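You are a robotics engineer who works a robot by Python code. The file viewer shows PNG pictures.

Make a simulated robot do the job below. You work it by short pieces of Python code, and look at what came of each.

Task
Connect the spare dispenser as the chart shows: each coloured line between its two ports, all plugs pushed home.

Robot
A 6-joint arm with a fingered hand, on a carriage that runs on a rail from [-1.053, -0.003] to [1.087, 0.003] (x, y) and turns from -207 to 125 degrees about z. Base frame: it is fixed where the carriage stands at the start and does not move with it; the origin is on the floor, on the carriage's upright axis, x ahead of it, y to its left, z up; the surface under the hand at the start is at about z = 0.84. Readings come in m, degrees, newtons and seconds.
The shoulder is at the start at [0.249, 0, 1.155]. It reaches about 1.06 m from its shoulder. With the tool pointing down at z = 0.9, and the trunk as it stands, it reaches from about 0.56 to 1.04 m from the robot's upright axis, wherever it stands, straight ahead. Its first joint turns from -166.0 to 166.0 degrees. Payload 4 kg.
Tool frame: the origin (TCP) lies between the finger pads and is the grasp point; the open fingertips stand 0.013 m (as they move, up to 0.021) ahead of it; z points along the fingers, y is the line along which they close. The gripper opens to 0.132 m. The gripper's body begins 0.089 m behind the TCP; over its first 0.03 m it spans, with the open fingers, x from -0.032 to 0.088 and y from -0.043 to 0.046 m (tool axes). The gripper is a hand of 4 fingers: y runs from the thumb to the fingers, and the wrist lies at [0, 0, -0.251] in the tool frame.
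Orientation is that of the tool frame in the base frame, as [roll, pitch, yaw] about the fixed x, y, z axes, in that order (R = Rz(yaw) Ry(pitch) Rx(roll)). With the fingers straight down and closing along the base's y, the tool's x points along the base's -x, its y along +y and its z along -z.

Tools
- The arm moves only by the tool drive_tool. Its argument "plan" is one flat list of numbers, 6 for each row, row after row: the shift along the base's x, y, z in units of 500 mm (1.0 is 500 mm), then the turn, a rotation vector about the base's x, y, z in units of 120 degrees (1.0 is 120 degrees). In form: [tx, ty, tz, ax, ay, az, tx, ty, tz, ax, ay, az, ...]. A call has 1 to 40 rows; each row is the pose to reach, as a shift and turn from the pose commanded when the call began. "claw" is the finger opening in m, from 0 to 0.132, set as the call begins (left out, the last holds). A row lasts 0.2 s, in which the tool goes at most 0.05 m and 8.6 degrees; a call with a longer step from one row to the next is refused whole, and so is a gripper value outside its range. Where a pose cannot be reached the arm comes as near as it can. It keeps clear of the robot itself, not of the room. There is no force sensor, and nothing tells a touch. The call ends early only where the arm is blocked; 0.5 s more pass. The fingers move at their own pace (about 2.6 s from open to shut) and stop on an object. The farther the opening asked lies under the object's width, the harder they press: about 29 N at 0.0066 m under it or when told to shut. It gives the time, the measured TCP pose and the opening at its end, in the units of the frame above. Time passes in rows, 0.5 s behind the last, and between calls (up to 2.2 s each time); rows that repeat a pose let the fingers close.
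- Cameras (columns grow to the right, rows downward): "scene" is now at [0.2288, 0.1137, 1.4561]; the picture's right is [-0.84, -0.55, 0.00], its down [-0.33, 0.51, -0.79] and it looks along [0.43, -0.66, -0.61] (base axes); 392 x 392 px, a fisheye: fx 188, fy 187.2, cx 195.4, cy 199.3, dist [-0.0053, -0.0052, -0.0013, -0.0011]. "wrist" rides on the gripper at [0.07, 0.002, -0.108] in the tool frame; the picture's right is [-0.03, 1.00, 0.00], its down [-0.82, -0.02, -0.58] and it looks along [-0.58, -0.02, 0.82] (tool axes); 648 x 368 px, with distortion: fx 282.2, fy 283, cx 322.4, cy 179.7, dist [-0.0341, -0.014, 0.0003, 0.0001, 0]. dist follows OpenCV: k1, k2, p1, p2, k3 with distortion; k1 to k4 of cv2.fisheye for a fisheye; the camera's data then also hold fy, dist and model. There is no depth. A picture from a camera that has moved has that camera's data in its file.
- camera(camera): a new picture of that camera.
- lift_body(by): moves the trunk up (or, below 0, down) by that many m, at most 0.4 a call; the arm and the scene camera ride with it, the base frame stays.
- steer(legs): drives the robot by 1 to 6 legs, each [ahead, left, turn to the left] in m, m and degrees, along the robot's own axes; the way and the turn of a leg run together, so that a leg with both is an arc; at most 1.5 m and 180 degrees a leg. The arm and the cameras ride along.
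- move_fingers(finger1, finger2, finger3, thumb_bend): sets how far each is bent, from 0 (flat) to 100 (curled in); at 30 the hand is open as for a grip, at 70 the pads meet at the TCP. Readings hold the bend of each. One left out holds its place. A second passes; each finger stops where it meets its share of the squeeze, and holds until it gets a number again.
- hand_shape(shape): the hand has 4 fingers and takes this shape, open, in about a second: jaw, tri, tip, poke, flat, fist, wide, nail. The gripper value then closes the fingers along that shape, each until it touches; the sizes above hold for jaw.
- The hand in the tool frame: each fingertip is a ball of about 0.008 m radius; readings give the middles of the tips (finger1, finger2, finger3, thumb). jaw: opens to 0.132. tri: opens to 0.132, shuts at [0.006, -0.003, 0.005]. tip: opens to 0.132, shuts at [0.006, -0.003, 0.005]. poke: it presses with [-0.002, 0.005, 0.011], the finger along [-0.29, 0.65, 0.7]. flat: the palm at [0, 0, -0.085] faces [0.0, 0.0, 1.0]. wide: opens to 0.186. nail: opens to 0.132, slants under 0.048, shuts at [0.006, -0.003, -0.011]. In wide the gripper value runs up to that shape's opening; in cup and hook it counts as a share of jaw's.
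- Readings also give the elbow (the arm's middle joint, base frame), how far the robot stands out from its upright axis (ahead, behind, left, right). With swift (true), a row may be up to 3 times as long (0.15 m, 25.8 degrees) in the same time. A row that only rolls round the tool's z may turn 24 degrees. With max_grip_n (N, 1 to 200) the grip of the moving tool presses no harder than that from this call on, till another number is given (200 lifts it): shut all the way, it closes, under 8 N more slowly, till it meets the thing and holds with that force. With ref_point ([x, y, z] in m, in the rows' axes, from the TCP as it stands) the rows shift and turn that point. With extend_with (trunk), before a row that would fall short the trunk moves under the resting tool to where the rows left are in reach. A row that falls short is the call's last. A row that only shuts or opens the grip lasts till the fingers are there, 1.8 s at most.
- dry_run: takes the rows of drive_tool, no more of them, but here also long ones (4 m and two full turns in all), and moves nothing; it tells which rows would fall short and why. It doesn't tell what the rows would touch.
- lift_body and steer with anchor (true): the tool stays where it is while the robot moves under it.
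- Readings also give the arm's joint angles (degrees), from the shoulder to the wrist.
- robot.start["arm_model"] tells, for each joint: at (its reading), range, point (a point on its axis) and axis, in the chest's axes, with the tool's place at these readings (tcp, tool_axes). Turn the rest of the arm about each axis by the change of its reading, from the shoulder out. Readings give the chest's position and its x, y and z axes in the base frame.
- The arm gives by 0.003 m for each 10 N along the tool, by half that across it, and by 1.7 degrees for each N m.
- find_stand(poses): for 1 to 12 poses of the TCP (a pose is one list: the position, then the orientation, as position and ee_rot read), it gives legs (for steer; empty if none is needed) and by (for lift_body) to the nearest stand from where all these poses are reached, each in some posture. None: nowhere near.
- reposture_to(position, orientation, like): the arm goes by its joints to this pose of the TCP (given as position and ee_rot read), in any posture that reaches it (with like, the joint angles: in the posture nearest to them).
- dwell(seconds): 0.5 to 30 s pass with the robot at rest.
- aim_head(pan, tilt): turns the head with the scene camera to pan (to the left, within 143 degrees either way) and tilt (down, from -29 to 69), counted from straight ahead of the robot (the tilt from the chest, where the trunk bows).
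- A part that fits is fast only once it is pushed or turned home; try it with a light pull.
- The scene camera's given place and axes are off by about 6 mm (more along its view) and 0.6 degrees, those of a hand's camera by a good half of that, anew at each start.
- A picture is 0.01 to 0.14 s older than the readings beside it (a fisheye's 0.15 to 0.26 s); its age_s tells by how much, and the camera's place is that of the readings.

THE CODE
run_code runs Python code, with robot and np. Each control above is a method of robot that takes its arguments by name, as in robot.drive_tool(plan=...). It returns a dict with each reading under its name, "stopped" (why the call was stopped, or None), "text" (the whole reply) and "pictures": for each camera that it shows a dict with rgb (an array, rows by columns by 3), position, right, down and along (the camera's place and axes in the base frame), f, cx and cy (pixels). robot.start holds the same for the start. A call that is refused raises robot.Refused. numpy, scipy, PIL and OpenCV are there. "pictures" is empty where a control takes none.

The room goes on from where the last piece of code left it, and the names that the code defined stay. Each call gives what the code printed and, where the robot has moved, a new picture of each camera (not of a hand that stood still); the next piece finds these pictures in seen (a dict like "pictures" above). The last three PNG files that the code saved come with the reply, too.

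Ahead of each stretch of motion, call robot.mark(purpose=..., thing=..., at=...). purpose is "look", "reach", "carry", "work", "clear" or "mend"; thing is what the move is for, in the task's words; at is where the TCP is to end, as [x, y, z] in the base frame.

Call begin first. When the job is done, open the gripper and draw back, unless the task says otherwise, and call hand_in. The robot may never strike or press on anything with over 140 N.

Request:
begin()

```text
The code runs in /workdir/runs/start0.
clock: 0.0
position: [0.3047, -0.4318, 1.1605]
ee_rot: [-179.9, -0.2, 180.0]
width: 0.1318
shape: jaw
bend: [30.0, 30.0, 30.0, 30.0]
fingertips: [[0.0184, 0.0743, 0.0048], [-0.0175, 0.0742, 0.0053], [-0.0185, -0.0739, 0.0049], [0.0175, -0.0745, 0.0042]]
joint angles: [82.7, 7.0, 0.0, 113.8, -0.2, 59.2, -172.5]
elbow: [0.2604, -0.0914, 1.5696]
trunk travel left (down, up): [-0.47, 0.158]
robot x, y, heading: [0.002, 0.0015, -0.1]
stands out: [1.318, 1.283, 0.238, 0.515]
chest position: [0.2489, -0.0012, 1.1539]
chest axes: [[1.0, 0.0, 0.0], [0.0, 1.0, 0.0], [0.0, 0.0, 1.0]]
head pan, tilt: [-56.7, 37.5]
at 0 s; pictures: scene, wrist
```

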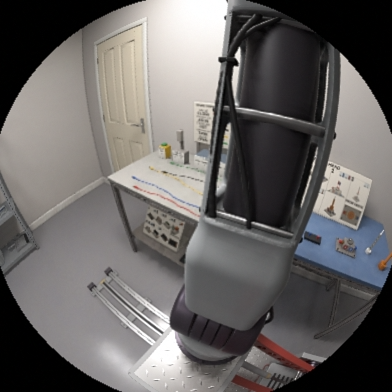

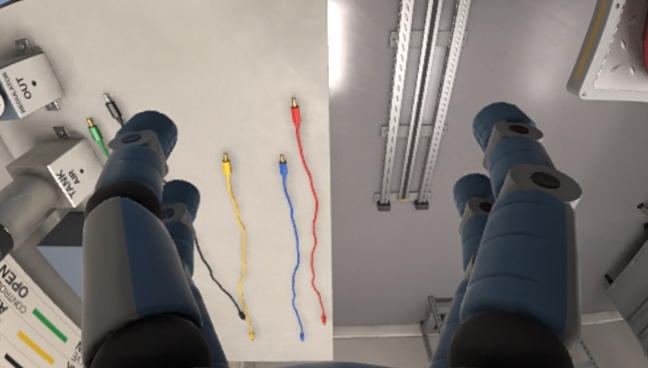

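```python
import cv2, json
from PIL import Image
s=robot.start
for k,v in s.items():
    if k!='pictures': print(k, v)
for k,p in s['pictures'].items():
    print(k,{a:b for a,b in p.items() if a!='rgb'})
def save(p,name,sc=3,crop=None):
    im=p['rgb'] if isinstance(p,dict) else p
    if crop: im=im[crop[1]:crop[3],crop[0]:crop[2]]
    im=cv2.resize(np.ascontiguousarray(im),None,fx=sc,fy=sc,interpolation=cv2.INTER_CUBIC)
    Image.fromarray(im).save(name)
save(s['pictures']['scene'],'a.png',3)
save(s['pictures']['wrist'],'b.png',2.5)
```

```text
stopped None
text clock: 0.0
position: [0.3047, -0.4318, 1.1605]
ee_rot: [-179.9, -0.2, 180.0]
width: 0.1318
shape: jaw
bend: [30.0, 30.0, 30.0, 30.0]
fingertips: [[0.0184, 0.0743, 0.0048], [-0.0175, 0.0742, 0.0053], [-0.0185, -0.0739, 0.0049], [0.0175, -0.0745, 0.0042]]
joint angles: [82.7, 7.0, 0.0, 113.8, -0.2, 59.2, -172.5]
elbow: [0.2604, -0.0914, 1.5696]
trunk travel left (down, up): [-0.47, 0.158]
robot x, y, heading: [0.002, 0.0015, -0.1]
stands out: [1.318, 1.283, 0.238, 0.515]
chest position: [0.2489, -0.0012, 1.1539]
chest axes: [[1.0, 0.0, 0.0], [0.0, 1.0, 0.0], [0.0, 0.0, 1.0]]
head pan, tilt: [-56.7, 37.5]
clock 0.0
position [0.3047, -0.4318, 1.1605]
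ee_rot [-179.9, -0.2, 180.0]
width 0.1318
shape jaw
bend [30.0, 30.0, 30.0, 30.0]
fingertips [[0.0184, 0.0743, 0.0048], [-0.0175, 0.0742, 0.0053], [-0.0185, -0.0739, 0.0049], [0.0175, -0.0745, 0.0042]]
joint angles [82.7, 7.0, 0.0, 113.8, -0.2, 59.2, -172.5]
elbow [0.2604, -0.0914, 1.5696]
trunk travel left (down, up) [-0.47, 0.158]
robot x, y, heading [0.002, 0.0015, -0.1]
stands out [1.318, 1.283, 0.238, 0.515]
chest position [0.2489, -0.0012, 1.1539]
chest axes [[1.0, 0.0, 0.0], [0.0, 1.0, 0.0], [0.0, 0.0, 1.0]]
head pan, tilt [-56.7, 37.5]
arm_model {'at': [82.69, 7.02, 0.0, 113.76, -0.18, 59.22, -172.46], 'range': [[-164.0, 164.0], [-84.0, 118.0], [0.0, 0.0], [2.0, 147.0], [-164.0, 164.0], [-115.0, 115.0], [-172.0, 172.0]], 'point': [[0.0, 0.0, -0.1625], [0.0, 0.0, 0.0], [0.002, -0.0154, 0.1262], [0.0117, -0.0908, 0.4159], [0.0274, -0.2137, 0.3888], [0.0554, -0.4316, 0.258], [0.0552, -0.4316, 0.188]], 'axis': [[0.0, 0.0, -1.0], [0.9919, 0.1273, 0.0], [0.0, 0.0, 0.0], [0.9919, 0.1273, 0.0], [0.1094, -0.8522, -0.5117], [0.9917, 0.1289, -0.0027], [-0.0027, -0.0004, -1.0]], 'slides': [False, False, False, False, False, False, False], 'tcp': [0.0547, -0.4317, 0.0066], 'tool_axes': [[-1.0, 0.0024, 0.0027], [0.0024, 1.0, -0.0004], [-0.0027, -0.0004, -1.0]]}
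scene {'position': array([0.2288, 0.1137, 1.4561]), 'right': array([-0.8362, -0.5484,  0.    ]), 'down': array([-0.3341,  0.5095, -0.793 ]), 'along': array([ 0.4349, -0.6631, -0.6093]), 'f': 188.0, 'cx': 195.4, 'cy': 199.3, 'fy': 187.2, 'dist': array([-0.0053, -0.0052, -0.0013, -0.0011]), 'model': 'fisheye', 'age_s': 0.206}
wrist {'position': array([ 0.2323, -0.4292,  1.269 ]), 'right': array([ 0.0284,  0.9996, -0.0022]), 'down': array([ 0.8178, -0.022 ,  0.5751]), 'along': array([ 0.5748, -0.0182, -0.8181]), 'f': 282.2, 'cx': 322.4, 'cy': 179.7, 'fy': 283.0, 'dist': array([-0.0341, -0.014 ,  0.0003,  0.0001,  0.    ]), 'model': 'radial', 'age_s': 0.044}
at 0 s; pictures: a.png, b.png
```

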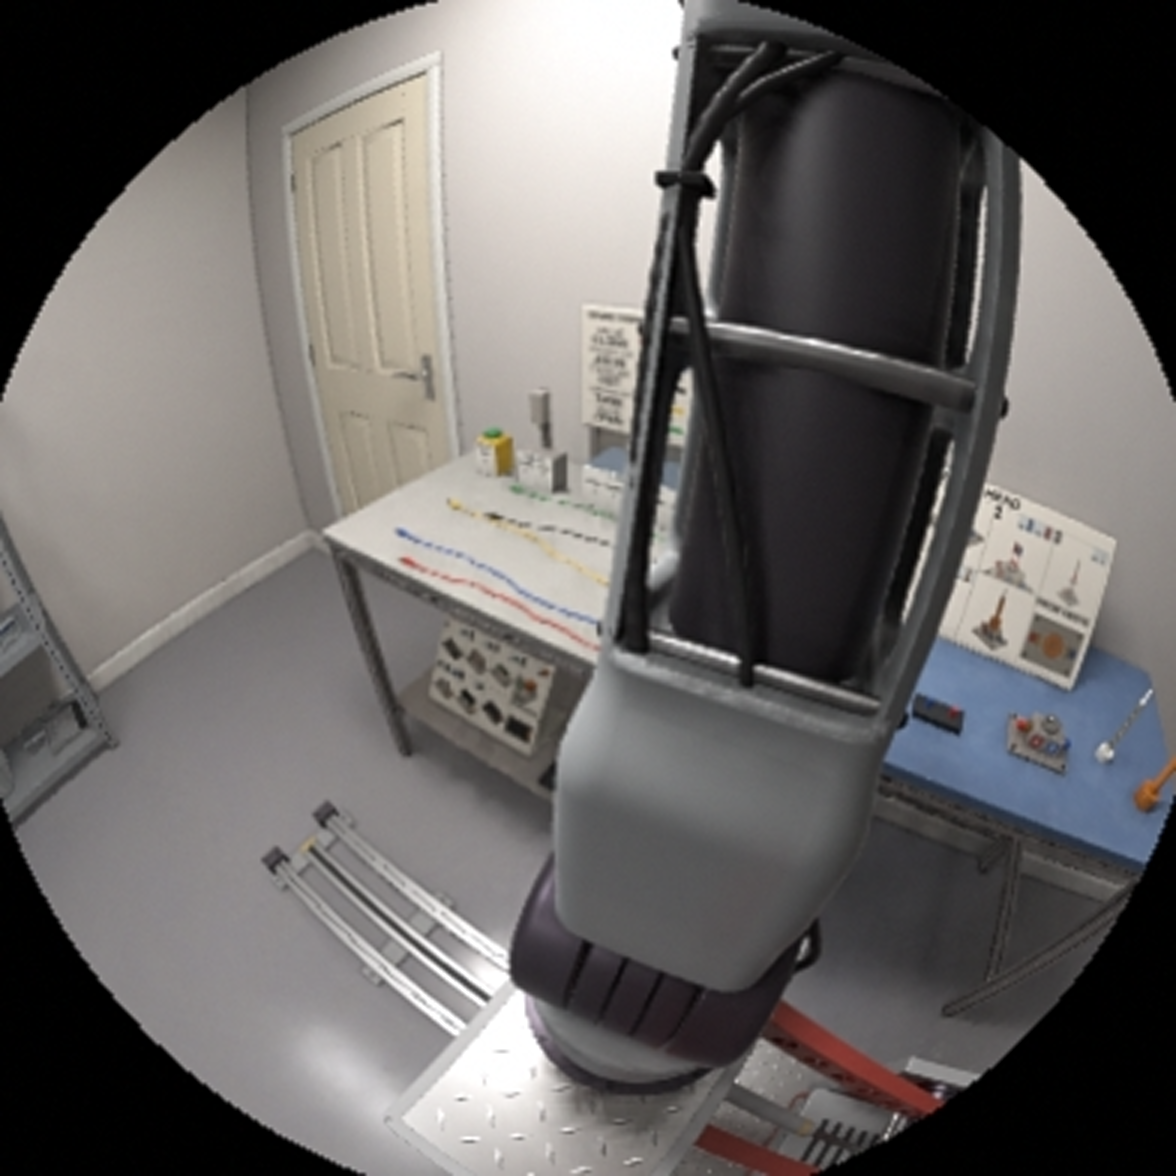

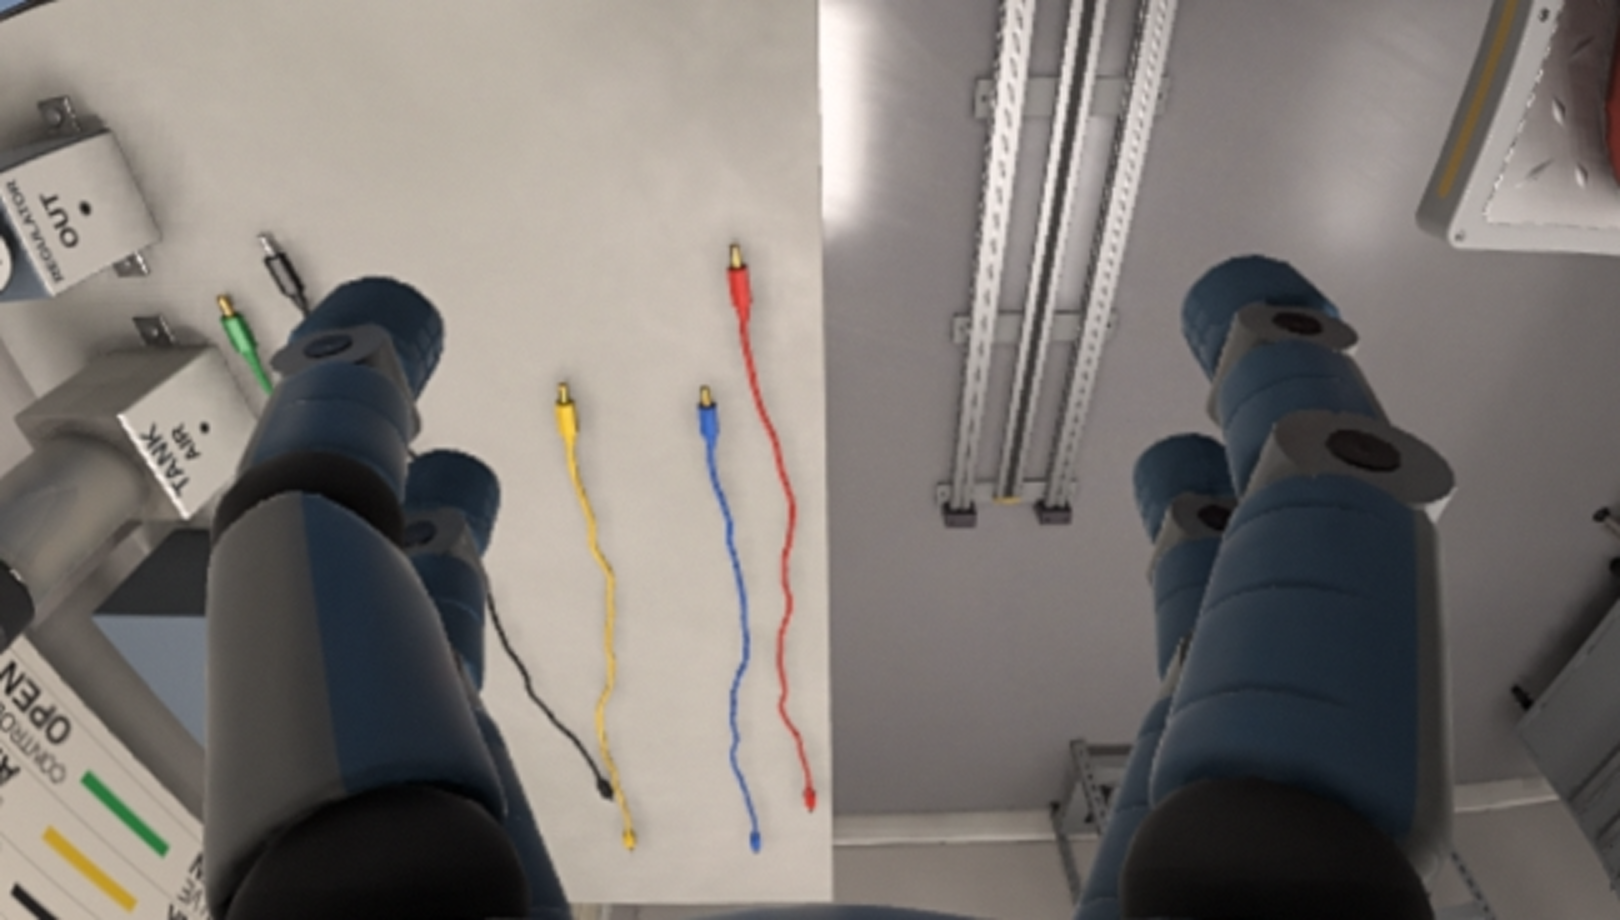

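```python
from scipy.spatial.transform import Rotation as Rot
def ray(p,u,v):
    K=np.array([[p['f'],0,p['cx']],[0,p.get('fy',p['f']),p['cy']],[0,0,1.]])
    pt=np.array([[[u,v]]],float)
    if p['model']=='fisheye': x=cv2.fisheye.undistortPoints(pt,K,np.array(p['dist'],float))[0,0]
    else: x=cv2.undistortPointsIter(pt,K,np.array(p['dist'],float),None,None,(cv2.TERM_CRITERIA_COUNT,50,0))[0,0]
    d=x[0]*p['right']+x[1]*p['down']+p['along']
    return np.array(p['position']),d/np.linalg.norm(d)
def onz(p,u,v,z):
    o,d=ray(p,u,v); return o+d*(z-o[2])/d[2]
def proj(p,X):
    X=np.atleast_2d(np.array(X,float))-p['position']
    c=np.stack([X@p['right'],X@p['down'],X@p['along']],1)
    k=p['dist']
    if p['model']=='fisheye':
        r=np.hypot(c[:,0],c[:,1]); th=np.arctan2(r,c[:,2])
        td=th*(1+k[0]*th**2+k[1]*th**4+k[2]*th**6+k[3]*th**8)
        x=c[:,0]/np.maximum(r,1e-9)*td; y=c[:,1]/np.maximum(r,1e-9)*td
    else:
        a=c[:,0]/c[:,2]; b=c[:,1]/c[:,2]; r2=a*a+b*b
        g=1+k[0]*r2+k[1]*r2**2+k[4]*r2**3
        x=a*g+2*k[2]*a*b+k[3]*(r2+2*a*a); y=b*g+k[2]*(r2+2*b*b)+2*k[3]*a*b
        bad=(c[:,2]<=0)|(r2>3.2); x[bad]=-99; y[bad]=-99
    return np.stack([x*p['f']+p['cx'],y*p.get('fy',p['f'])+p['cy']],1)
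def tri(obs):
    A=np.zeros((3,3));b=np.zeros(3)
    for p,u,v in obs:
        o,d=ray(p,u,v);M=np.eye(3)-np.outer(d,d);A+=M;b+=M@o
    X=np.linalg.solve(A,b)
    return X,[np.round(proj(p,X)[0]-[u,v],1) for p,u,v in obs]
def ortho(p,O,ex,ey,w,h,res):
    # picture of the plane O+a*ex+b*ey
    a,b=np.meshgrid(np.arange(int(w/res))*res,np.arange(int(h/res))*res)
    X=np.array(O)+a.reshape(-1,1)*np.array(ex)+b.reshape(-1,1)*np.array(ey)
    uv=proj(p,X).astype(np.float32).reshape(a.shape+(2,))
    return cv2.remap(np.ascontiguousarray(p['rgb']),uv[...,0],uv[...,1],cv2.INTER_CUBIC)
np.set_printoptions(precision=4,suppress=True,linewidth=160)
S0=s['pictures']['scene'];W0=s['pictures']['wrist']
def P(u,v,sc): return ((u+.5)/sc-.5,(v+.5)/sc-.5)
for n,a,b in [('red far',(408,563),(811,800)),('blue far',(402,534),(756,843)),('yel far',(452,504),(629,840)),('blk far',(493,517),(606,790)),('corner',(323,532),(833,902))]:
    print(n,tri([(S0,*P(*a,3)),(W0,*P(*b,2.5))]), onz(W0,*P(*b,2.5),0.845), onz(S0,*P(*a,3),0.845))
for n,b in [('red',(735,245)),('redb',(741,300)),('blue',(705,387)),('yel',(562,383)),('blk',(263,235)),('grn',(222,296)),('reg',(112,130)),('reg2',(160,240)),('tank',(215,347)),('edge',(820,10))]:
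    print(n,onz(W0,*P(*b,2.5),0.845))
for n,b in [('yelbox',(476,472)),('yelbox2',(500,478)),('u2',(517,487)),('u2b',(552,493)),('u3',(583,497)),('back',(475,452))]:
    print(n,onz(S0,*P(*b,3),0.84))
save(S0,'a.png',8,(140,90,250,200))
im=ortho(W0,[1.3,-1.1,0.84],[-1,0,0],[0,1,0],1.3,0.8,0.001); Image.fromarray(im).save('b.png')
```

```text
red far (array([ 1.0273, -0.449 ,  0.8443]), [array([0.2, 0.7]), array([-0.4,  1.6])]) [ 1.0173 -0.4477  0.845 ] [ 1.033  -0.4529  0.845 ]
blue far (array([ 1.1282, -0.52  ,  0.8445]), [array([0.1, 0.7]), array([-0.5,  1.5])]) [ 1.1173 -0.5178  0.845 ] [ 1.1349 -0.5247  0.845 ]
yel far (array([ 1.1308, -0.6812,  0.8412]), [array([0.1, 0.9]), array([-0.8,  2.2])]) [ 1.1087 -0.6738  0.845 ] [ 1.136  -0.6856  0.845 ]
blk far (array([ 1.0009, -0.6824,  0.8451]), [array([0.1, 0.6]), array([-0.6,  1.6])]) [ 0.9926 -0.679   0.845 ] [ 1.0074 -0.6886  0.845 ]
corner (array([ 1.3152, -0.4258,  0.8406]), [array([0.2, 0.9]), array([-0.5,  2. ])]) [ 1.2879 -0.4242  0.845 ] [ 1.3198 -0.4288  0.845 ]
red [ 0.3761 -0.4782  0.845 ]
redb [ 0.412  -0.4774  0.845 ]
blue [ 0.4752 -0.5075  0.845 ]
yel [ 0.4691 -0.6065  0.845 ]
blk [ 0.3577 -0.7728  0.845 ]
grn [ 0.3961 -0.8203  0.845 ]
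reg [ 0.2884 -0.8428  0.845 ]
reg2 [ 0.3564 -0.8449  0.845 ]
tank [ 0.4325 -0.8443  0.845 ]
edge [ 0.2532 -0.4239  0.845 ]
yelbox [ 1.22   -0.8593  0.84  ]
yelbox2 [ 1.138  -0.8629  0.84  ]
u2 [ 1.0656 -0.8443  0.84  ]
u2b [ 0.9713 -0.8632  0.84  ]
u3 [ 0.8963 -0.8859  0.84  ]
back [ 1.3211 -0.9627  0.84  ]
at 0 s; pictures: a.png, b.png
```

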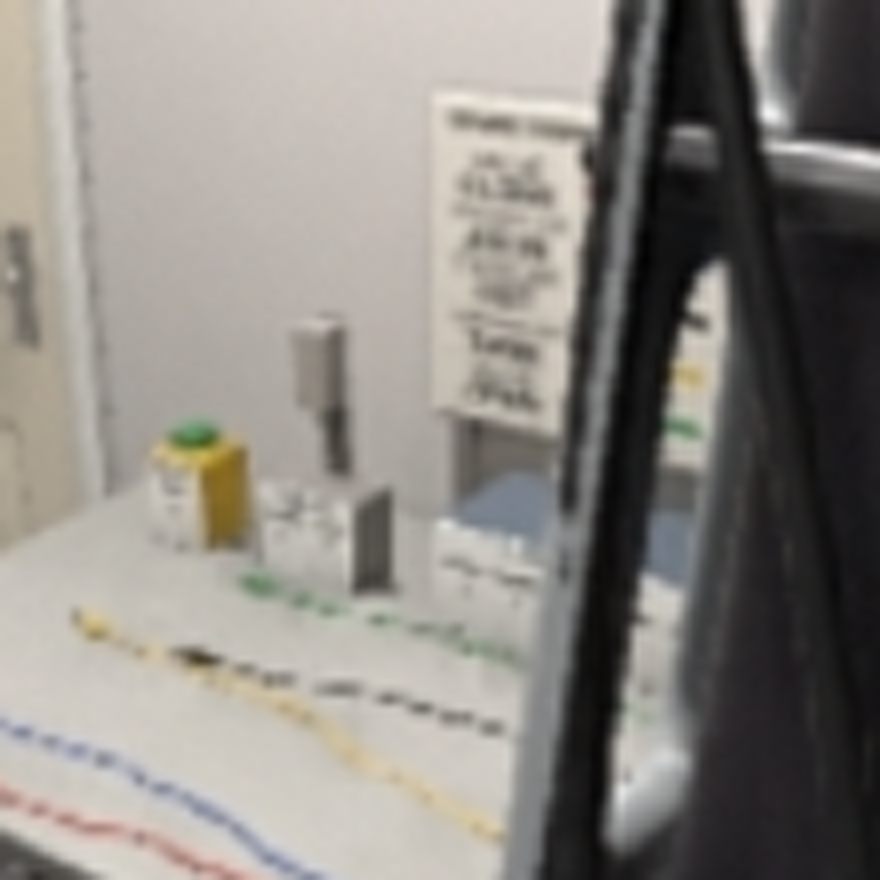

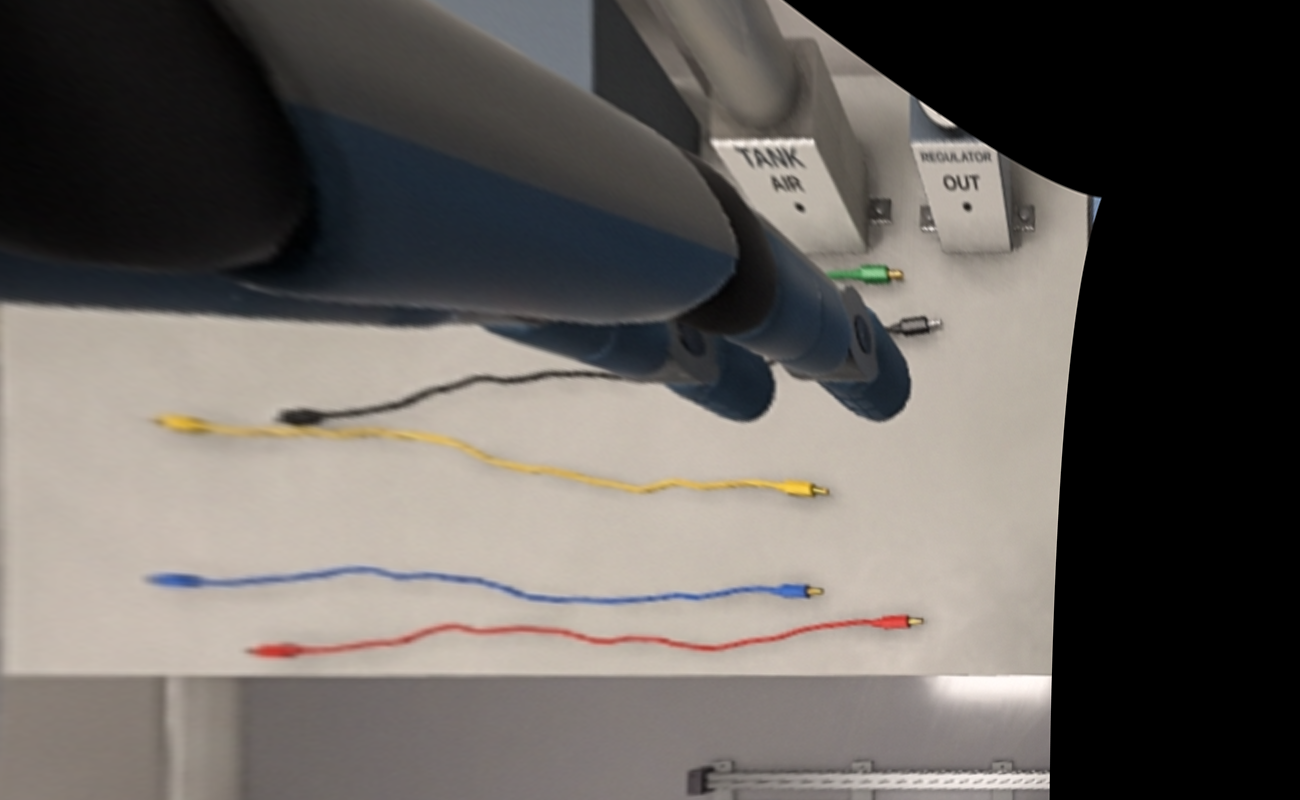

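```python
def Rtool(head,t,roll=0):
    # head: direction (deg) in which the tool's -x (the held plug) points; t: lean of the fingers toward it
    h=np.radians(head);t=np.radians(t)
    f=np.array([np.cos(h),np.sin(h),0]);up=np.array([0,0,1.])
    z=f*np.sin(t)-up*np.cos(t); x=-f*np.cos(t)-up*np.sin(t)
    R=np.stack([x,np.cross(z,x),z],1)
    return Rot.from_rotvec(f*np.radians(roll)).as_matrix()@R
def eul(R): return Rot.from_matrix(R).as_euler('xyz',degrees=True)
def Rof(e): return Rot.from_euler('xyz',e,degrees=True).as_matrix()
poses=[[0.33,-0.835,0.89,*eul(Rtool(-90,20))],[1.19,-0.835,0.89,*eul(Rtool(-90,20))],[0.39,-0.478,0.85,*eul(Rtool(180,20))],[1.03,-0.449,0.85,*eul(Rtool(0,20))],[1.13,-0.68,0.85,*eul(Rtool(0,20))],[0.38,-0.775,0.85,*eul(Rtool(180,20))],[0.76,-0.58,1.12,*eul(Rtool(-90,45))]]
poses=[[float(a) for a in p] for p in poses]
r=robot.find_stand(poses=poses);print(r['text'])
print(tri([(S0,*P(690,1130,3)),(W0,*P(1430,235,2.5))]))
for z in (0.85,0.9,0.95): print(onz(S0,*P(390,1120,3),z),onz(W0,*P(1425,230,2.5),z))
```

```text
legs: [[0.5219, 0.0017, 0.0], [0.0, 0.0, -60.0]]
by: -0.2
(array([0.2565, 0.0242, 0.8572]), [array([-25.4, -34.4]), array([ 71.9, -74.5])])
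[0.3676 0.2473 0.85  ] [ 0.3713 -0.0524  0.85  ]
[0.3561 0.2362 0.9   ] [ 0.3548 -0.0974  0.9   ]
[0.3447 0.2252 0.95  ] [ 0.3382 -0.1423  0.95  ]
at 0 s; pictures: scene, wrist
```

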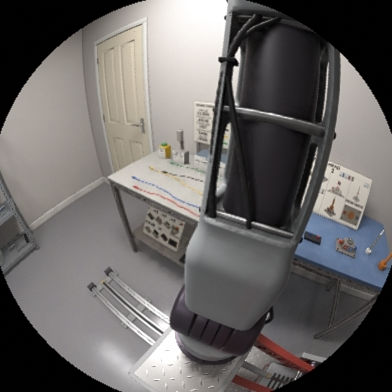

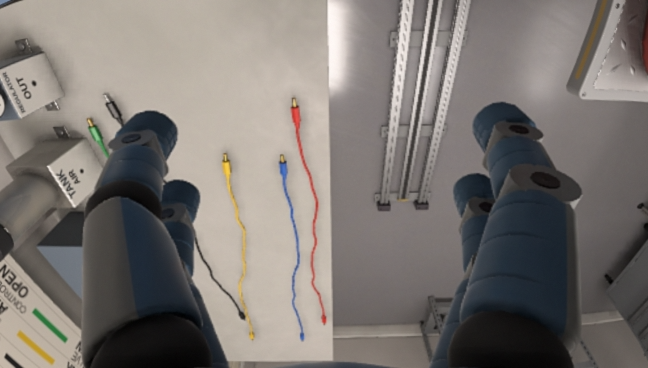

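```python
robot.mark(purpose="reach",thing="stand in front of the dispenser's ports and the lines",at=[0.516,-0.527,1.16])
r=robot.steer(legs=[[0.56,0,0],[0,0,-40]]);print(r['text'])
last=r
print(r['pictures'].keys())
S1=robot.camera(camera='scene')['pictures']['scene'];W1=robot.camera(camera='wrist')['pictures']['wrist']
save(S1,'a.png',3);save(W1,'b.png',2.5)
```

```text
clock: 5.1
position: [0.5175, -0.5246, 1.1615]
ee_rot: [180.0, -0.1, 140.8]
width: 0.1318
shape: jaw
bend: [30.0, 30.0, 30.0, 30.0]
fingertips: [[0.0184, 0.0743, 0.0048], [-0.0175, 0.0742, 0.0053], [-0.0185, -0.0739, 0.0049], [0.0175, -0.0745, 0.0042]]
joint angles: [82.7, 7.0, 0.0, 113.7, -0.1, 59.2, -172.5]
elbow: [0.6988, -0.2333, 1.5695]
trunk travel left (down, up): [-0.47, 0.158]
robot x, y, heading: [0.5509, 0.0053, -39.4]
stands out: [0.673, 1.503, 0.585, 1.265]
chest position: [0.746, -0.1553, 1.1554]
chest axes: [[0.7755, -0.6313, 0.0], [0.6313, 0.7755, 0.0], [0.0, 0.0, 1.0]]
head pan, tilt: [-56.7, 37.5]
dict_keys([])
at 5 s; pictures: scene, wrist, a.png, b.png
```

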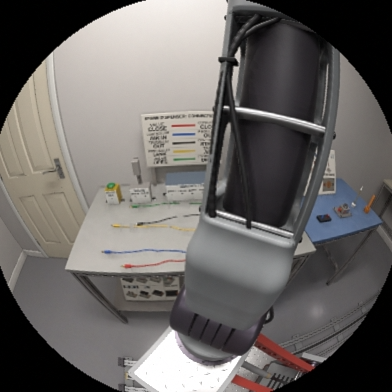

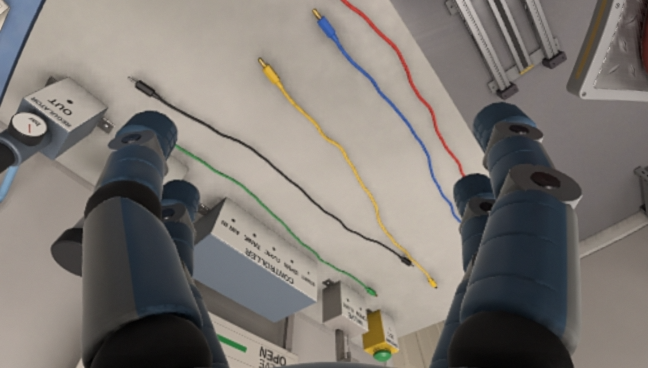

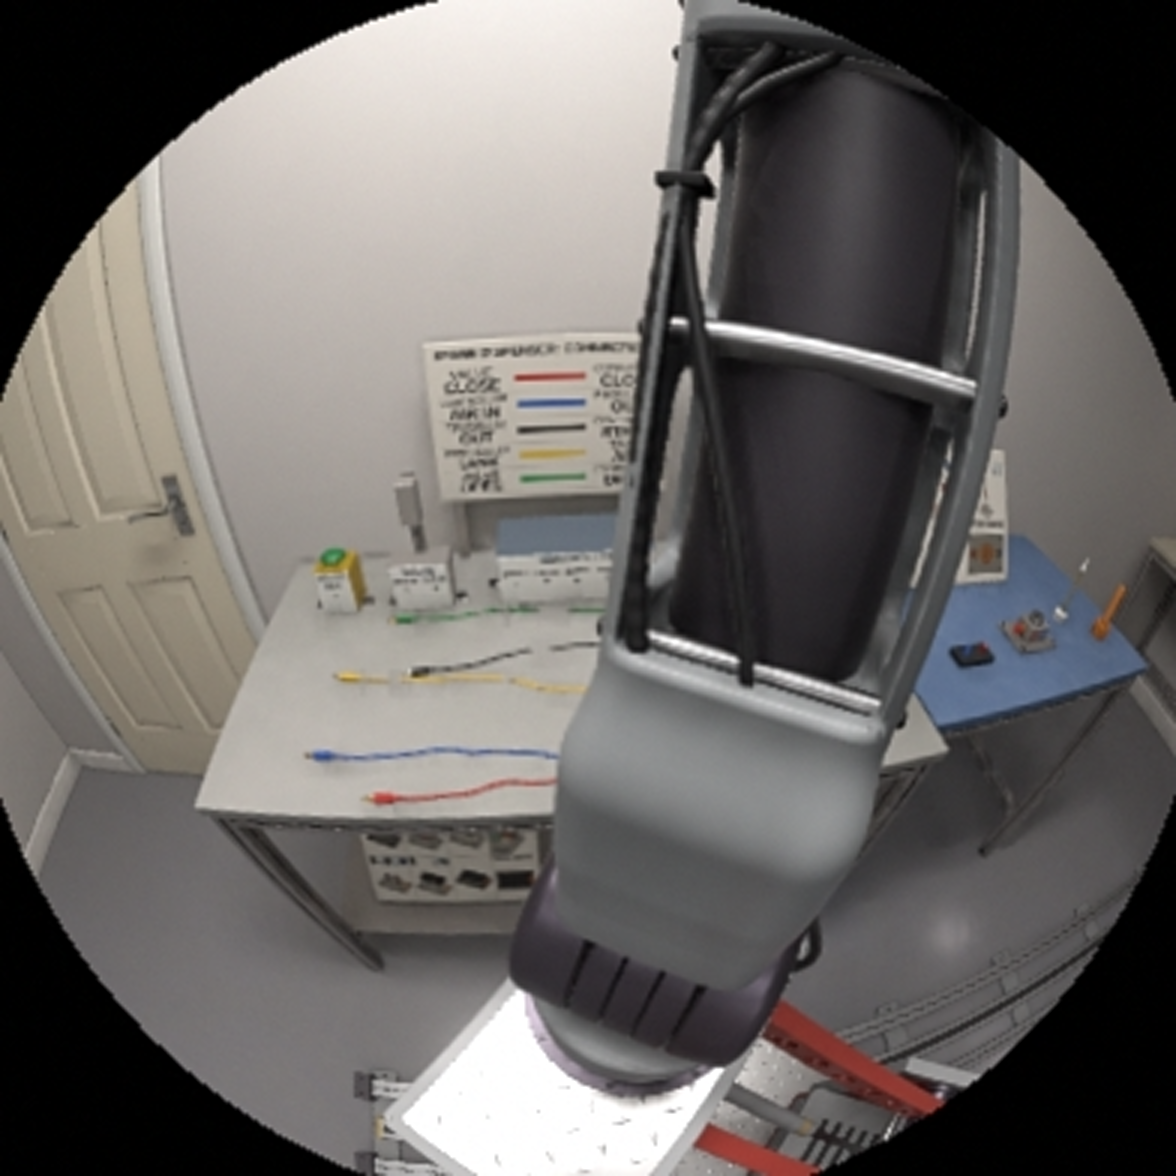

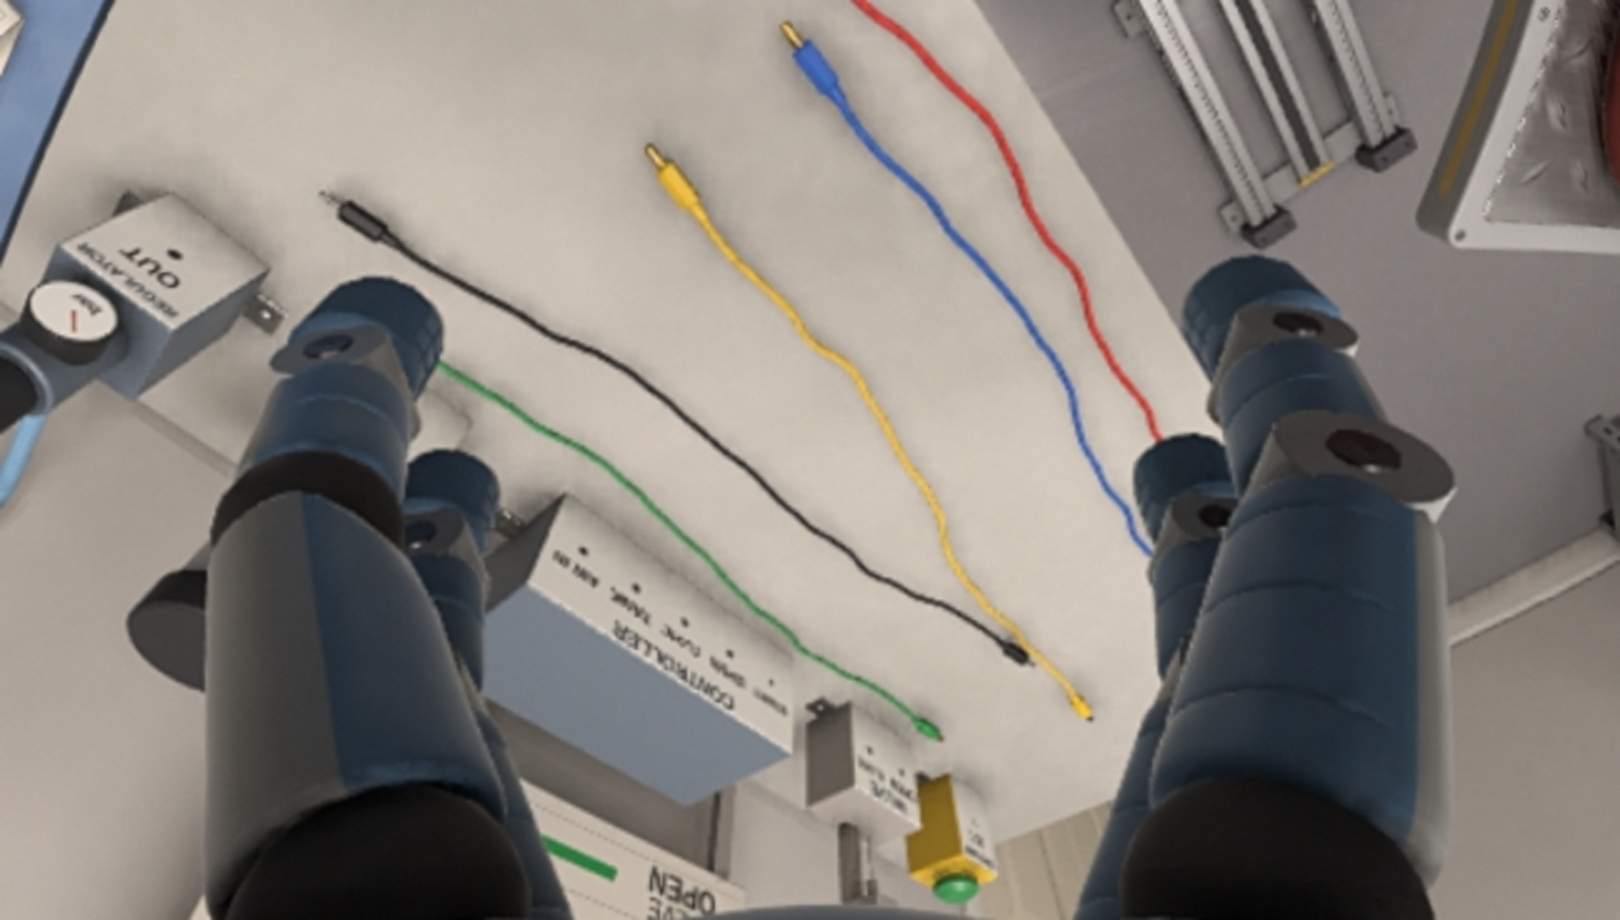

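```python
from scipy.spatial.transform import Slerp
st={'p':np.array(last['position']),'R':Rof(last['ee_rot'])}   # commanded pose as I track it
views=[]
def mkrows(wps,v=0.04,w=7.5,ease=True):
    # wps: list of (p,R); rows along a rounded path, eased at both ends
    Ps=[st['p']]+[np.array(a,float) for a,b in wps]; Rs=[st['R']]+[b for a,b in wps]
    cost=[max(np.linalg.norm(Ps[i+1]-Ps[i])/v,np.degrees(Rot.from_matrix(Rs[i+1]@Rs[i].T).magnitude())/w,1e-3) for i in range(len(wps))]
    cs=np.r_[0,np.cumsum(cost)];T=cs[-1]
    n=max(1,int(np.ceil(T+(1.5 if ease and T>1 else 0))))
    sp=np.ones(n)
    if ease and n>=4: sp[0]=.5;sp[-1]=.3;sp[-2]=.7
    ss=np.cumsum(sp)/sp.sum()*T;ss[-1]=T
    sl=Slerp(cs,Rot.from_matrix(np.array(Rs)));Pa=np.array(Ps);rows=[]
    for s_ in ss:
        p=np.array([np.interp(s_,cs,Pa[:,k]) for k in range(3)])
        rv=(sl([min(s_,T)])[0]*Rot.from_matrix(st['R']).inv()).as_rotvec(degrees=True)
        rows.append(np.r_[(p-st['p'])/0.5,rv/120])
    return np.array(rows)
def go(wps,v=0.04,w=7.5,hold=0,ease=True,quiet=False,**kw):
    global last
    rows=mkrows(wps,v,w,ease)
    if hold: rows=np.vstack([rows]+[rows[-1:]]*hold)
    r=robot.drive_tool(plan=[float(a) for a in rows.ravel()],**kw);last=r
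    st['p']=np.array(wps[-1][0],float);st['R']=wps[-1][1]
    e=np.array(r['position'])-st['p'];er=Rot.from_matrix(Rof(r['ee_rot'])@st['R'].T).as_rotvec(degrees=True)
    print('rows',len(rows),'stopped',r['stopped'],'pos',r['position'],'err mm',np.round(e*1000,1),'rot err',np.round(er,1),'width',r['width'],'bend',r['bend'],'J',r['joint angles'])
    if r['stopped']: print(r['text'])
    return r
def dry(wps,v=0.04,w=7.5):
    rows=mkrows(wps,v,w);print(len(rows),robot.dry_run(plan=[float(a) for a in rows.ravel()])['text'])
def snap(cam='wrist'):
    r=robot.camera(camera=cam);p=dict(r['pictures'][cam])
    p['tp']=np.array(r.get('position',last['position']));p['tR']=Rof(r.get('ee_rot',last['ee_rot']))
    if cam=='wrist': views.append(p)
    return p
def saveup(p,name,sc=2.5,crop=None):
    im=p['rgb'][::-1,::-1] if crop is None else p['rgb'][crop[1]:crop[3],crop[0]:crop[2]][::-1,::-1]
    save(im,name,sc)
wp=[([0.76,-0.57,1.11],Rtool(-90,42))]
dry(wp)
```

```text
11 would fall short: row 9, 10, 11 (row 9: joint 3 at its end (1 is at the shoulder); short by 0.008 m and 2.0 degrees; the last pose is in reach with the trunk moved by 0.1 m; with extend_with the robot looks for a place from which the rows are in reach)
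fingertips at the last pose, as now bent (base frame): [[0.833, -0.56, 1.094], [0.833, -0.587, 1.118], [0.685, -0.587, 1.118], [0.685, -0.56, 1.094]]
at 5 s; pictures: scene, wrist
```

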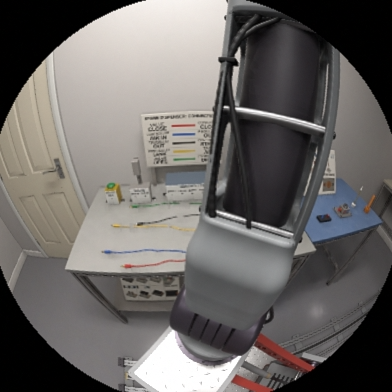

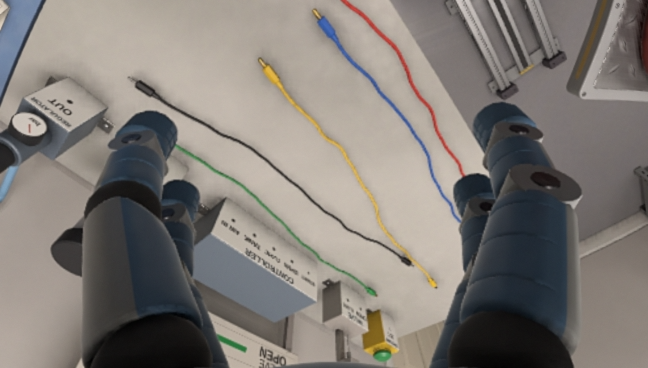

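```python
wp=[([0.76,-0.61,1.10],Rtool(-90,42))]
t=robot.dry_run(plan=[float(a) for a in mkrows(wp).ravel()])['text'];print(t)
if 'would fall short: row' not in t:
    robot.mark(purpose="look",thing="the chart and the port labels",at=[0.76,-0.61,1.10])
    go(wp)
    W2=snap();S2=snap('scene')
    saveup(W2,'a.png',2.5);save(S2,'b.png',3)
```

```text
would fall short: row 10, 11 (row 10: joint 6 at its end (1 is at the shoulder); short by 0.019 m and 5.0 degrees; another posture of the arm reaches the last pose; with extend_with the robot looks for a place from which the rows are in reach)
fingertips at the last pose, as now bent (base frame): [[0.833, -0.6, 1.084], [0.833, -0.627, 1.108], [0.685, -0.627, 1.108], [0.685, -0.6, 1.084]]
at 5 s; pictures: scene, wrist
```

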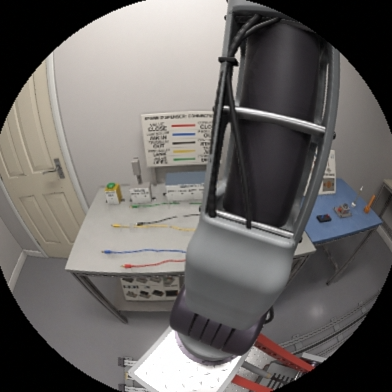

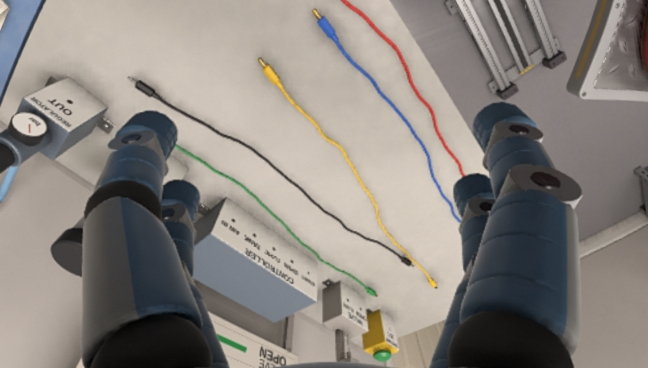

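```python
am=s['arm_model'];AT=np.array(am['at']);RG=np.array(am['range']);PT=np.array(am['point']);AX=np.array(am['axis'])
TA=np.array(am['tool_axes']).T
u_,_,v_=np.linalg.svd(TA);TA=u_@v_
def fk(q,cp,cR):
    R=np.eye(3);t=np.zeros(3)
    for i in range(7):
        if i==2: continue
        Ri=Rot.from_rotvec(AX[i]/np.linalg.norm(AX[i])*np.radians(q[i]-AT[i])).as_matrix()
        t=R@(PT[i]-Ri@PT[i])+t;R=R@Ri
    return cp+cR@(R@np.array(am['tcp'])+t),cR@R@TA
def ik(p,R,q0,cp,cR):
    q=np.array(q0,float);idx=[0,1,3,4,5,6]
    def err(q):
        a,b=fk(q,cp,cR);return np.r_[p-a,0.3*Rot.from_matrix(R@b.T).as_rotvec()]
    for it in range(30):
        e=err(q)
        if np.linalg.norm(e)<1e-4:break
        J=np.stack([(e-err(q+np.eye(7)[i]*0.01))/0.01 for i in idx],1)
        dq=np.linalg.solve(J.T@J+1e-9*np.eye(6),J.T@e);m=np.abs(dq).max()
        q[idx]+=dq*min(1,15/m)
    return q,np.linalg.norm(e)
CP=np.array(last['chest position']);CR=np.array(last['chest axes']).T
print(fk(last['joint angles'],CP,CR)[0],eul(fk(last['joint angles'],CP,CR)[1]))
tests={'look':([0.76,-0.61,1.05],Rtool(-90,35)),'reg':([0.33,-0.835,0.89],Rtool(-90,20)),'mid':([0.75,-0.835,0.89],Rtool(-90,20)),'midback':([0.75,-0.76,0.9],Rtool(-90,20)),'trig':([1.19,-0.835,0.89],Rtool(-90,20)),
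'redn':([0.40,-0.478,0.85],Rtool(180,20)),'redf':([1.03,-0.449,0.85],Rtool(0,20)),'redfup':([1.03,-0.449,0.95],Rtool(0,20)),'bluen':([0.5,-0.507,0.85],Rtool(180,20)),'bluef':([1.13,-0.52,0.85],Rtool(0,20)),'yelf':([1.13,-0.68,0.85],Rtool(0,20)),'blkn':([0.38,-0.775,0.85],Rtool(180,20))}
for by in (0,-0.1,-0.2,-0.3):
    print('by',by)
    for n,(p,R) in tests.items():
        ps=np.degrees(np.arctan2(p[1]-CP[1],p[0]-CP[0]));j1=-39.4-ps
        q,e=ik(np.array(p),R,[j1,30,0,100,0,50,np.clip(90-(eul(R)[2]%360 if eul(R)[2]<-90 else eul(R)[2])+ps,-170,170)],CP+[0,0,by],CR)
        print('  ',n,np.round(q),round(e,4))
```

```text
[ 0.5158 -0.5252  1.1625] [-179.8867   -0.0735  140.7039]
by 0
   look [  48.    8.    0.  144.   12.   -7. -100.] 0.0
   reg [  86.   63.    0.   63.   18.   39. -138.] 0.0
   mid [ 50.  48.   0.  96.  -0.  16. -89.] 0.0
   midback [ 50.  41.   0. 111.  -1.   8. -88.] 0.0
   trig [ 14.  66.   0.  57. -18.  43. -42.] 0.0
   redn [ 90.  41.   0. 129. -99.  16.  59.] 0.0
   redf [  17.   39.    0.  139.  118.   19. -263.] 0.0
   redfup [  17.   23.    0.  139.   69.   18. -212.] 0.0
   bluen [ 75.  40.   0. 133. -96.  18.  70.] 0.0001
   bluef [  12.   44.    0.  119.   75.   16. -214.] 0.0
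   yelf [  21.   53.    0.   94.   38.   29. -184.] 0.0
   blkn [ 75.  61.   0.  75. -29.  39.  -2.] 0.0
by -0.1
   look [ 48.  -4.   0. 137.  -7.  12. -81.] 0.0
   reg [  86.   56.    0.   62.   15.   47. -134.] 0.0
   mid [ 50.  39.   0.  96.  -0.  26. -89.] 0.0
   midback [ 50.  30.   0. 110.  -0.  19. -89.] 0.0
   trig [ 14.  58.   0.  56. -15.  51. -45.] 0.0001
   redn [ 90.  27.   0. 130. -56.  19.  14.] 0.0
   redf [  17.   23.    0.  139.   69.   18. -212.] 0.0
   redfup [  17.    9.    0.  136.   36.   29. -177.] 0.0
   bluen [ 75.  25.   0. 134. -57.  22.  29.] 0.0
   bluef [  12.   31.    0.  120.   45.   22. -182.] 0.0
   yelf [  21.   43.    0.   94.   30.   36. -174.] 0.0001
   blkn [ 75.  52.   0.  76. -25.  47.  -8.] 0.0
by -0.2
   look [ 48. -12.   0. 127.  -3.  30. -85.] 0.0
   reg [  86.   51.    0.   56.   13.   58. -131.] 0.0001
   mid [ 50.  32.   0.  91.  -0.  37. -89.] 0.0
   midback [ 50.  22.   0. 105.  -0.  32. -89.] 0.0
   trig [ 14.  54.   0.  49. -14.  61. -48.] 0.0
   redn [ 90.  15.   0. 126. -32.  30. -12.] 0.0
   redf [  17.    9.    0.  136.   36.   29. -177.] 0.0
   redfup [  17.   -1.    0.  128.   24.   44. -162.] 0.0
   bluen [ 75.  12.   0. 131. -34.  33.   4.] 0.0
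   bluef [  12.   21.    0.  117.   29.   33. -164.] 0.0
   yelf [  21.   35.    0.   91.   24.   46. -166.] 0.0
   blkn [ 75.  45.   0.  73. -22.  56. -13.] 0.0001
by -0.3
   look [ 48. -14.   0. 114.  -2.  46. -86.] 0.0
   reg [  86.   49.    0.   43.   12.   71. -127.] 0.0001
   mid [ 50.  27.   0.  83.  -0.  50. -90.] 0.0
   midback [ 50.  16.   0.  97.  -0.  46. -89.] 0.0
   trig [ 14.  54.   0.  33. -12.  76. -52.] 0.0
   redn [ 90.   6.   0. 119. -23.  44. -24.] 0.0001
   redf [  17.   -1.    0.  128.   24.   44. -162.] 0.0
   redfup [  17.   -7.    0.  118.   19.   59. -154.] 0.0
   bluen [ 75.   3.   0. 124. -25.  48.  -9.] 0.0
   bluef [  12.   13.    0.  110.   22.   46. -154.] 0.0
   yelf [  21.   30.    0.   85.   21.   57. -160.] 0.0
   blkn [ 75.  41.   0.  65. -20.  67. -18.] 0.0
at 5 s; pictures: none, as the robot has not moved
```

```python
robot.mark(purpose="reach",thing="trunk height for the lines and ports",at=[0.5175,-0.5246,1.1615])
r=robot.lift_body(by=-0.25,anchor=True);last=r;print(r['text'])
CP=np.array(last['chest position']);CR=np.array(last['chest axes']).T
st={'p':np.array(last['position']),'R':Rof(last['ee_rot'])}
def okdry(wps,v=0.04,w=7.5):
    t=robot.dry_run(plan=[float(a) for a in mkrows(wps,v,w).ravel()])['text']
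    ok='would fall short: row' not in t
    if not ok: print(t)
    return ok
wp=[([0.76,-0.58,1.10],Rtool(-90,42))]
if okdry(wp):
    robot.mark(purpose="look",thing="the chart and the port labels",at=wp[0][0])
    go(wp)
    W2=snap();S2=snap('scene')
    saveup(W2,'a.png',2.5);save(S2,'b.png',3)
```

```text
clock: 6.0
position: [0.518, -0.5249, 1.1618]
ee_rot: [-179.9, -0.1, 140.8]
width: 0.1318
shape: jaw
bend: [30.0, 30.0, 30.0, 30.0]
fingertips: [[0.0184, 0.0743, 0.0048], [-0.0175, 0.0742, 0.0053], [-0.0185, -0.0739, 0.0049], [0.0175, -0.0745, 0.0042]]
joint angles: [83.4, 6.3, 0.0, 112.9, -0.2, 60.8, -173.2]
elbow: [0.7028, -0.2293, 1.5582]
out of reach, approached as far as the arm can: row 1
trunk travel left (down, up): [-0.46, 0.168]
robot x, y, heading: [0.5509, 0.0054, -39.5]
stands out: [0.673, 1.503, 0.585, 1.265]
chest position: [0.7515, -0.1587, 1.1446]
chest axes: [[0.7754, -0.6315, -0.0001], [0.6315, 0.7754, 0.0001], [0.0001, -0.0001, 1.0]]
head pan, tilt: [-56.7, 37.5]
would fall short: row 10, 11 (row 10: joint 3 at its end (1 is at the shoulder); short by 0.017 m and 5.0 degrees; the last pose is in reach with the trunk moved by 0.1 m; with extend_with the robot looks for a place from which the rows are in reach)
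fingertips at the last pose, as now bent (base frame): [[0.834, -0.571, 1.084], [0.834, -0.597, 1.108], [0.686, -0.597, 1.107], [0.686, -0.57, 1.083]]
at 6 s; pictures: scene, wrist
```

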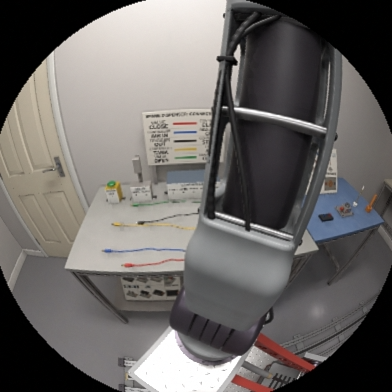

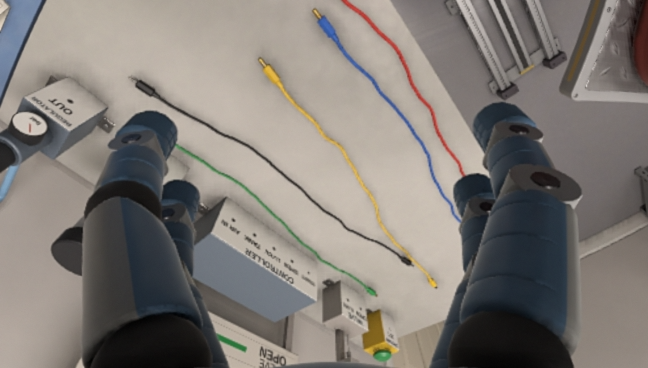

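```python
wp=[([0.76,-0.60,1.10],Rtool(-90,24))]
if okdry(wp):
    robot.mark(purpose="look",thing="the chart and the port labels",at=wp[0][0])
    go(wp)
    W2=snap()
    r=robot.lift_body(by=-0.22,anchor=True);last=r;print(r['text'])
    CP=np.array(last['chest position']);CR=np.array(last['chest axes']).T
    W3=snap();S3=snap('scene')
    saveup(W3,'a.png',2.5);save(S3,'b.png',3)
```

```text
rows 9 stopped None pos [0.7601, -0.5997, 1.098] err mm [ 0.1  0.3 -2. ] rot err [ 0.2 -0.3 -0.3] width 0.1318 bend [30.0, 30.0, 30.0, 30.0] J [49.4, 0.8, 0.0, 134.5, -1.5, 20.9, -87.1]
clock: 10.5
position: [0.7583, -0.5988, 1.1012]
ee_rot: [179.6, 23.8, 89.7]
width: 0.1318
shape: jaw
bend: [30.0, 30.0, 30.0, 30.0]
fingertips: [[0.0184, 0.0743, 0.0048], [-0.0175, 0.0742, 0.0053], [-0.0185, -0.0739, 0.0049], [0.0175, -0.0745, 0.0042]]
joint angles: [55.9, -11.2, 0.0, 127.7, 3.5, 39.9, -97.1]
elbow: [0.7904, -0.1472, 1.4627]
out of reach, approached as far as the arm can: row 1
trunk travel left (down, up): [-0.351, 0.277]
robot x, y, heading: [0.5509, 0.0054, -39.5]
stands out: [0.673, 1.503, 0.585, 1.265]
chest position: [0.7875, -0.1886, 1.0394]
chest axes: [[0.7754, -0.6315, 0.0], [0.6315, 0.7754, 0.0], [0.0, 0.0, 1.0]]
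head pan, tilt: [-56.7, 37.5]
at 10 s; pictures: scene, wrist, a.png, b.png
```

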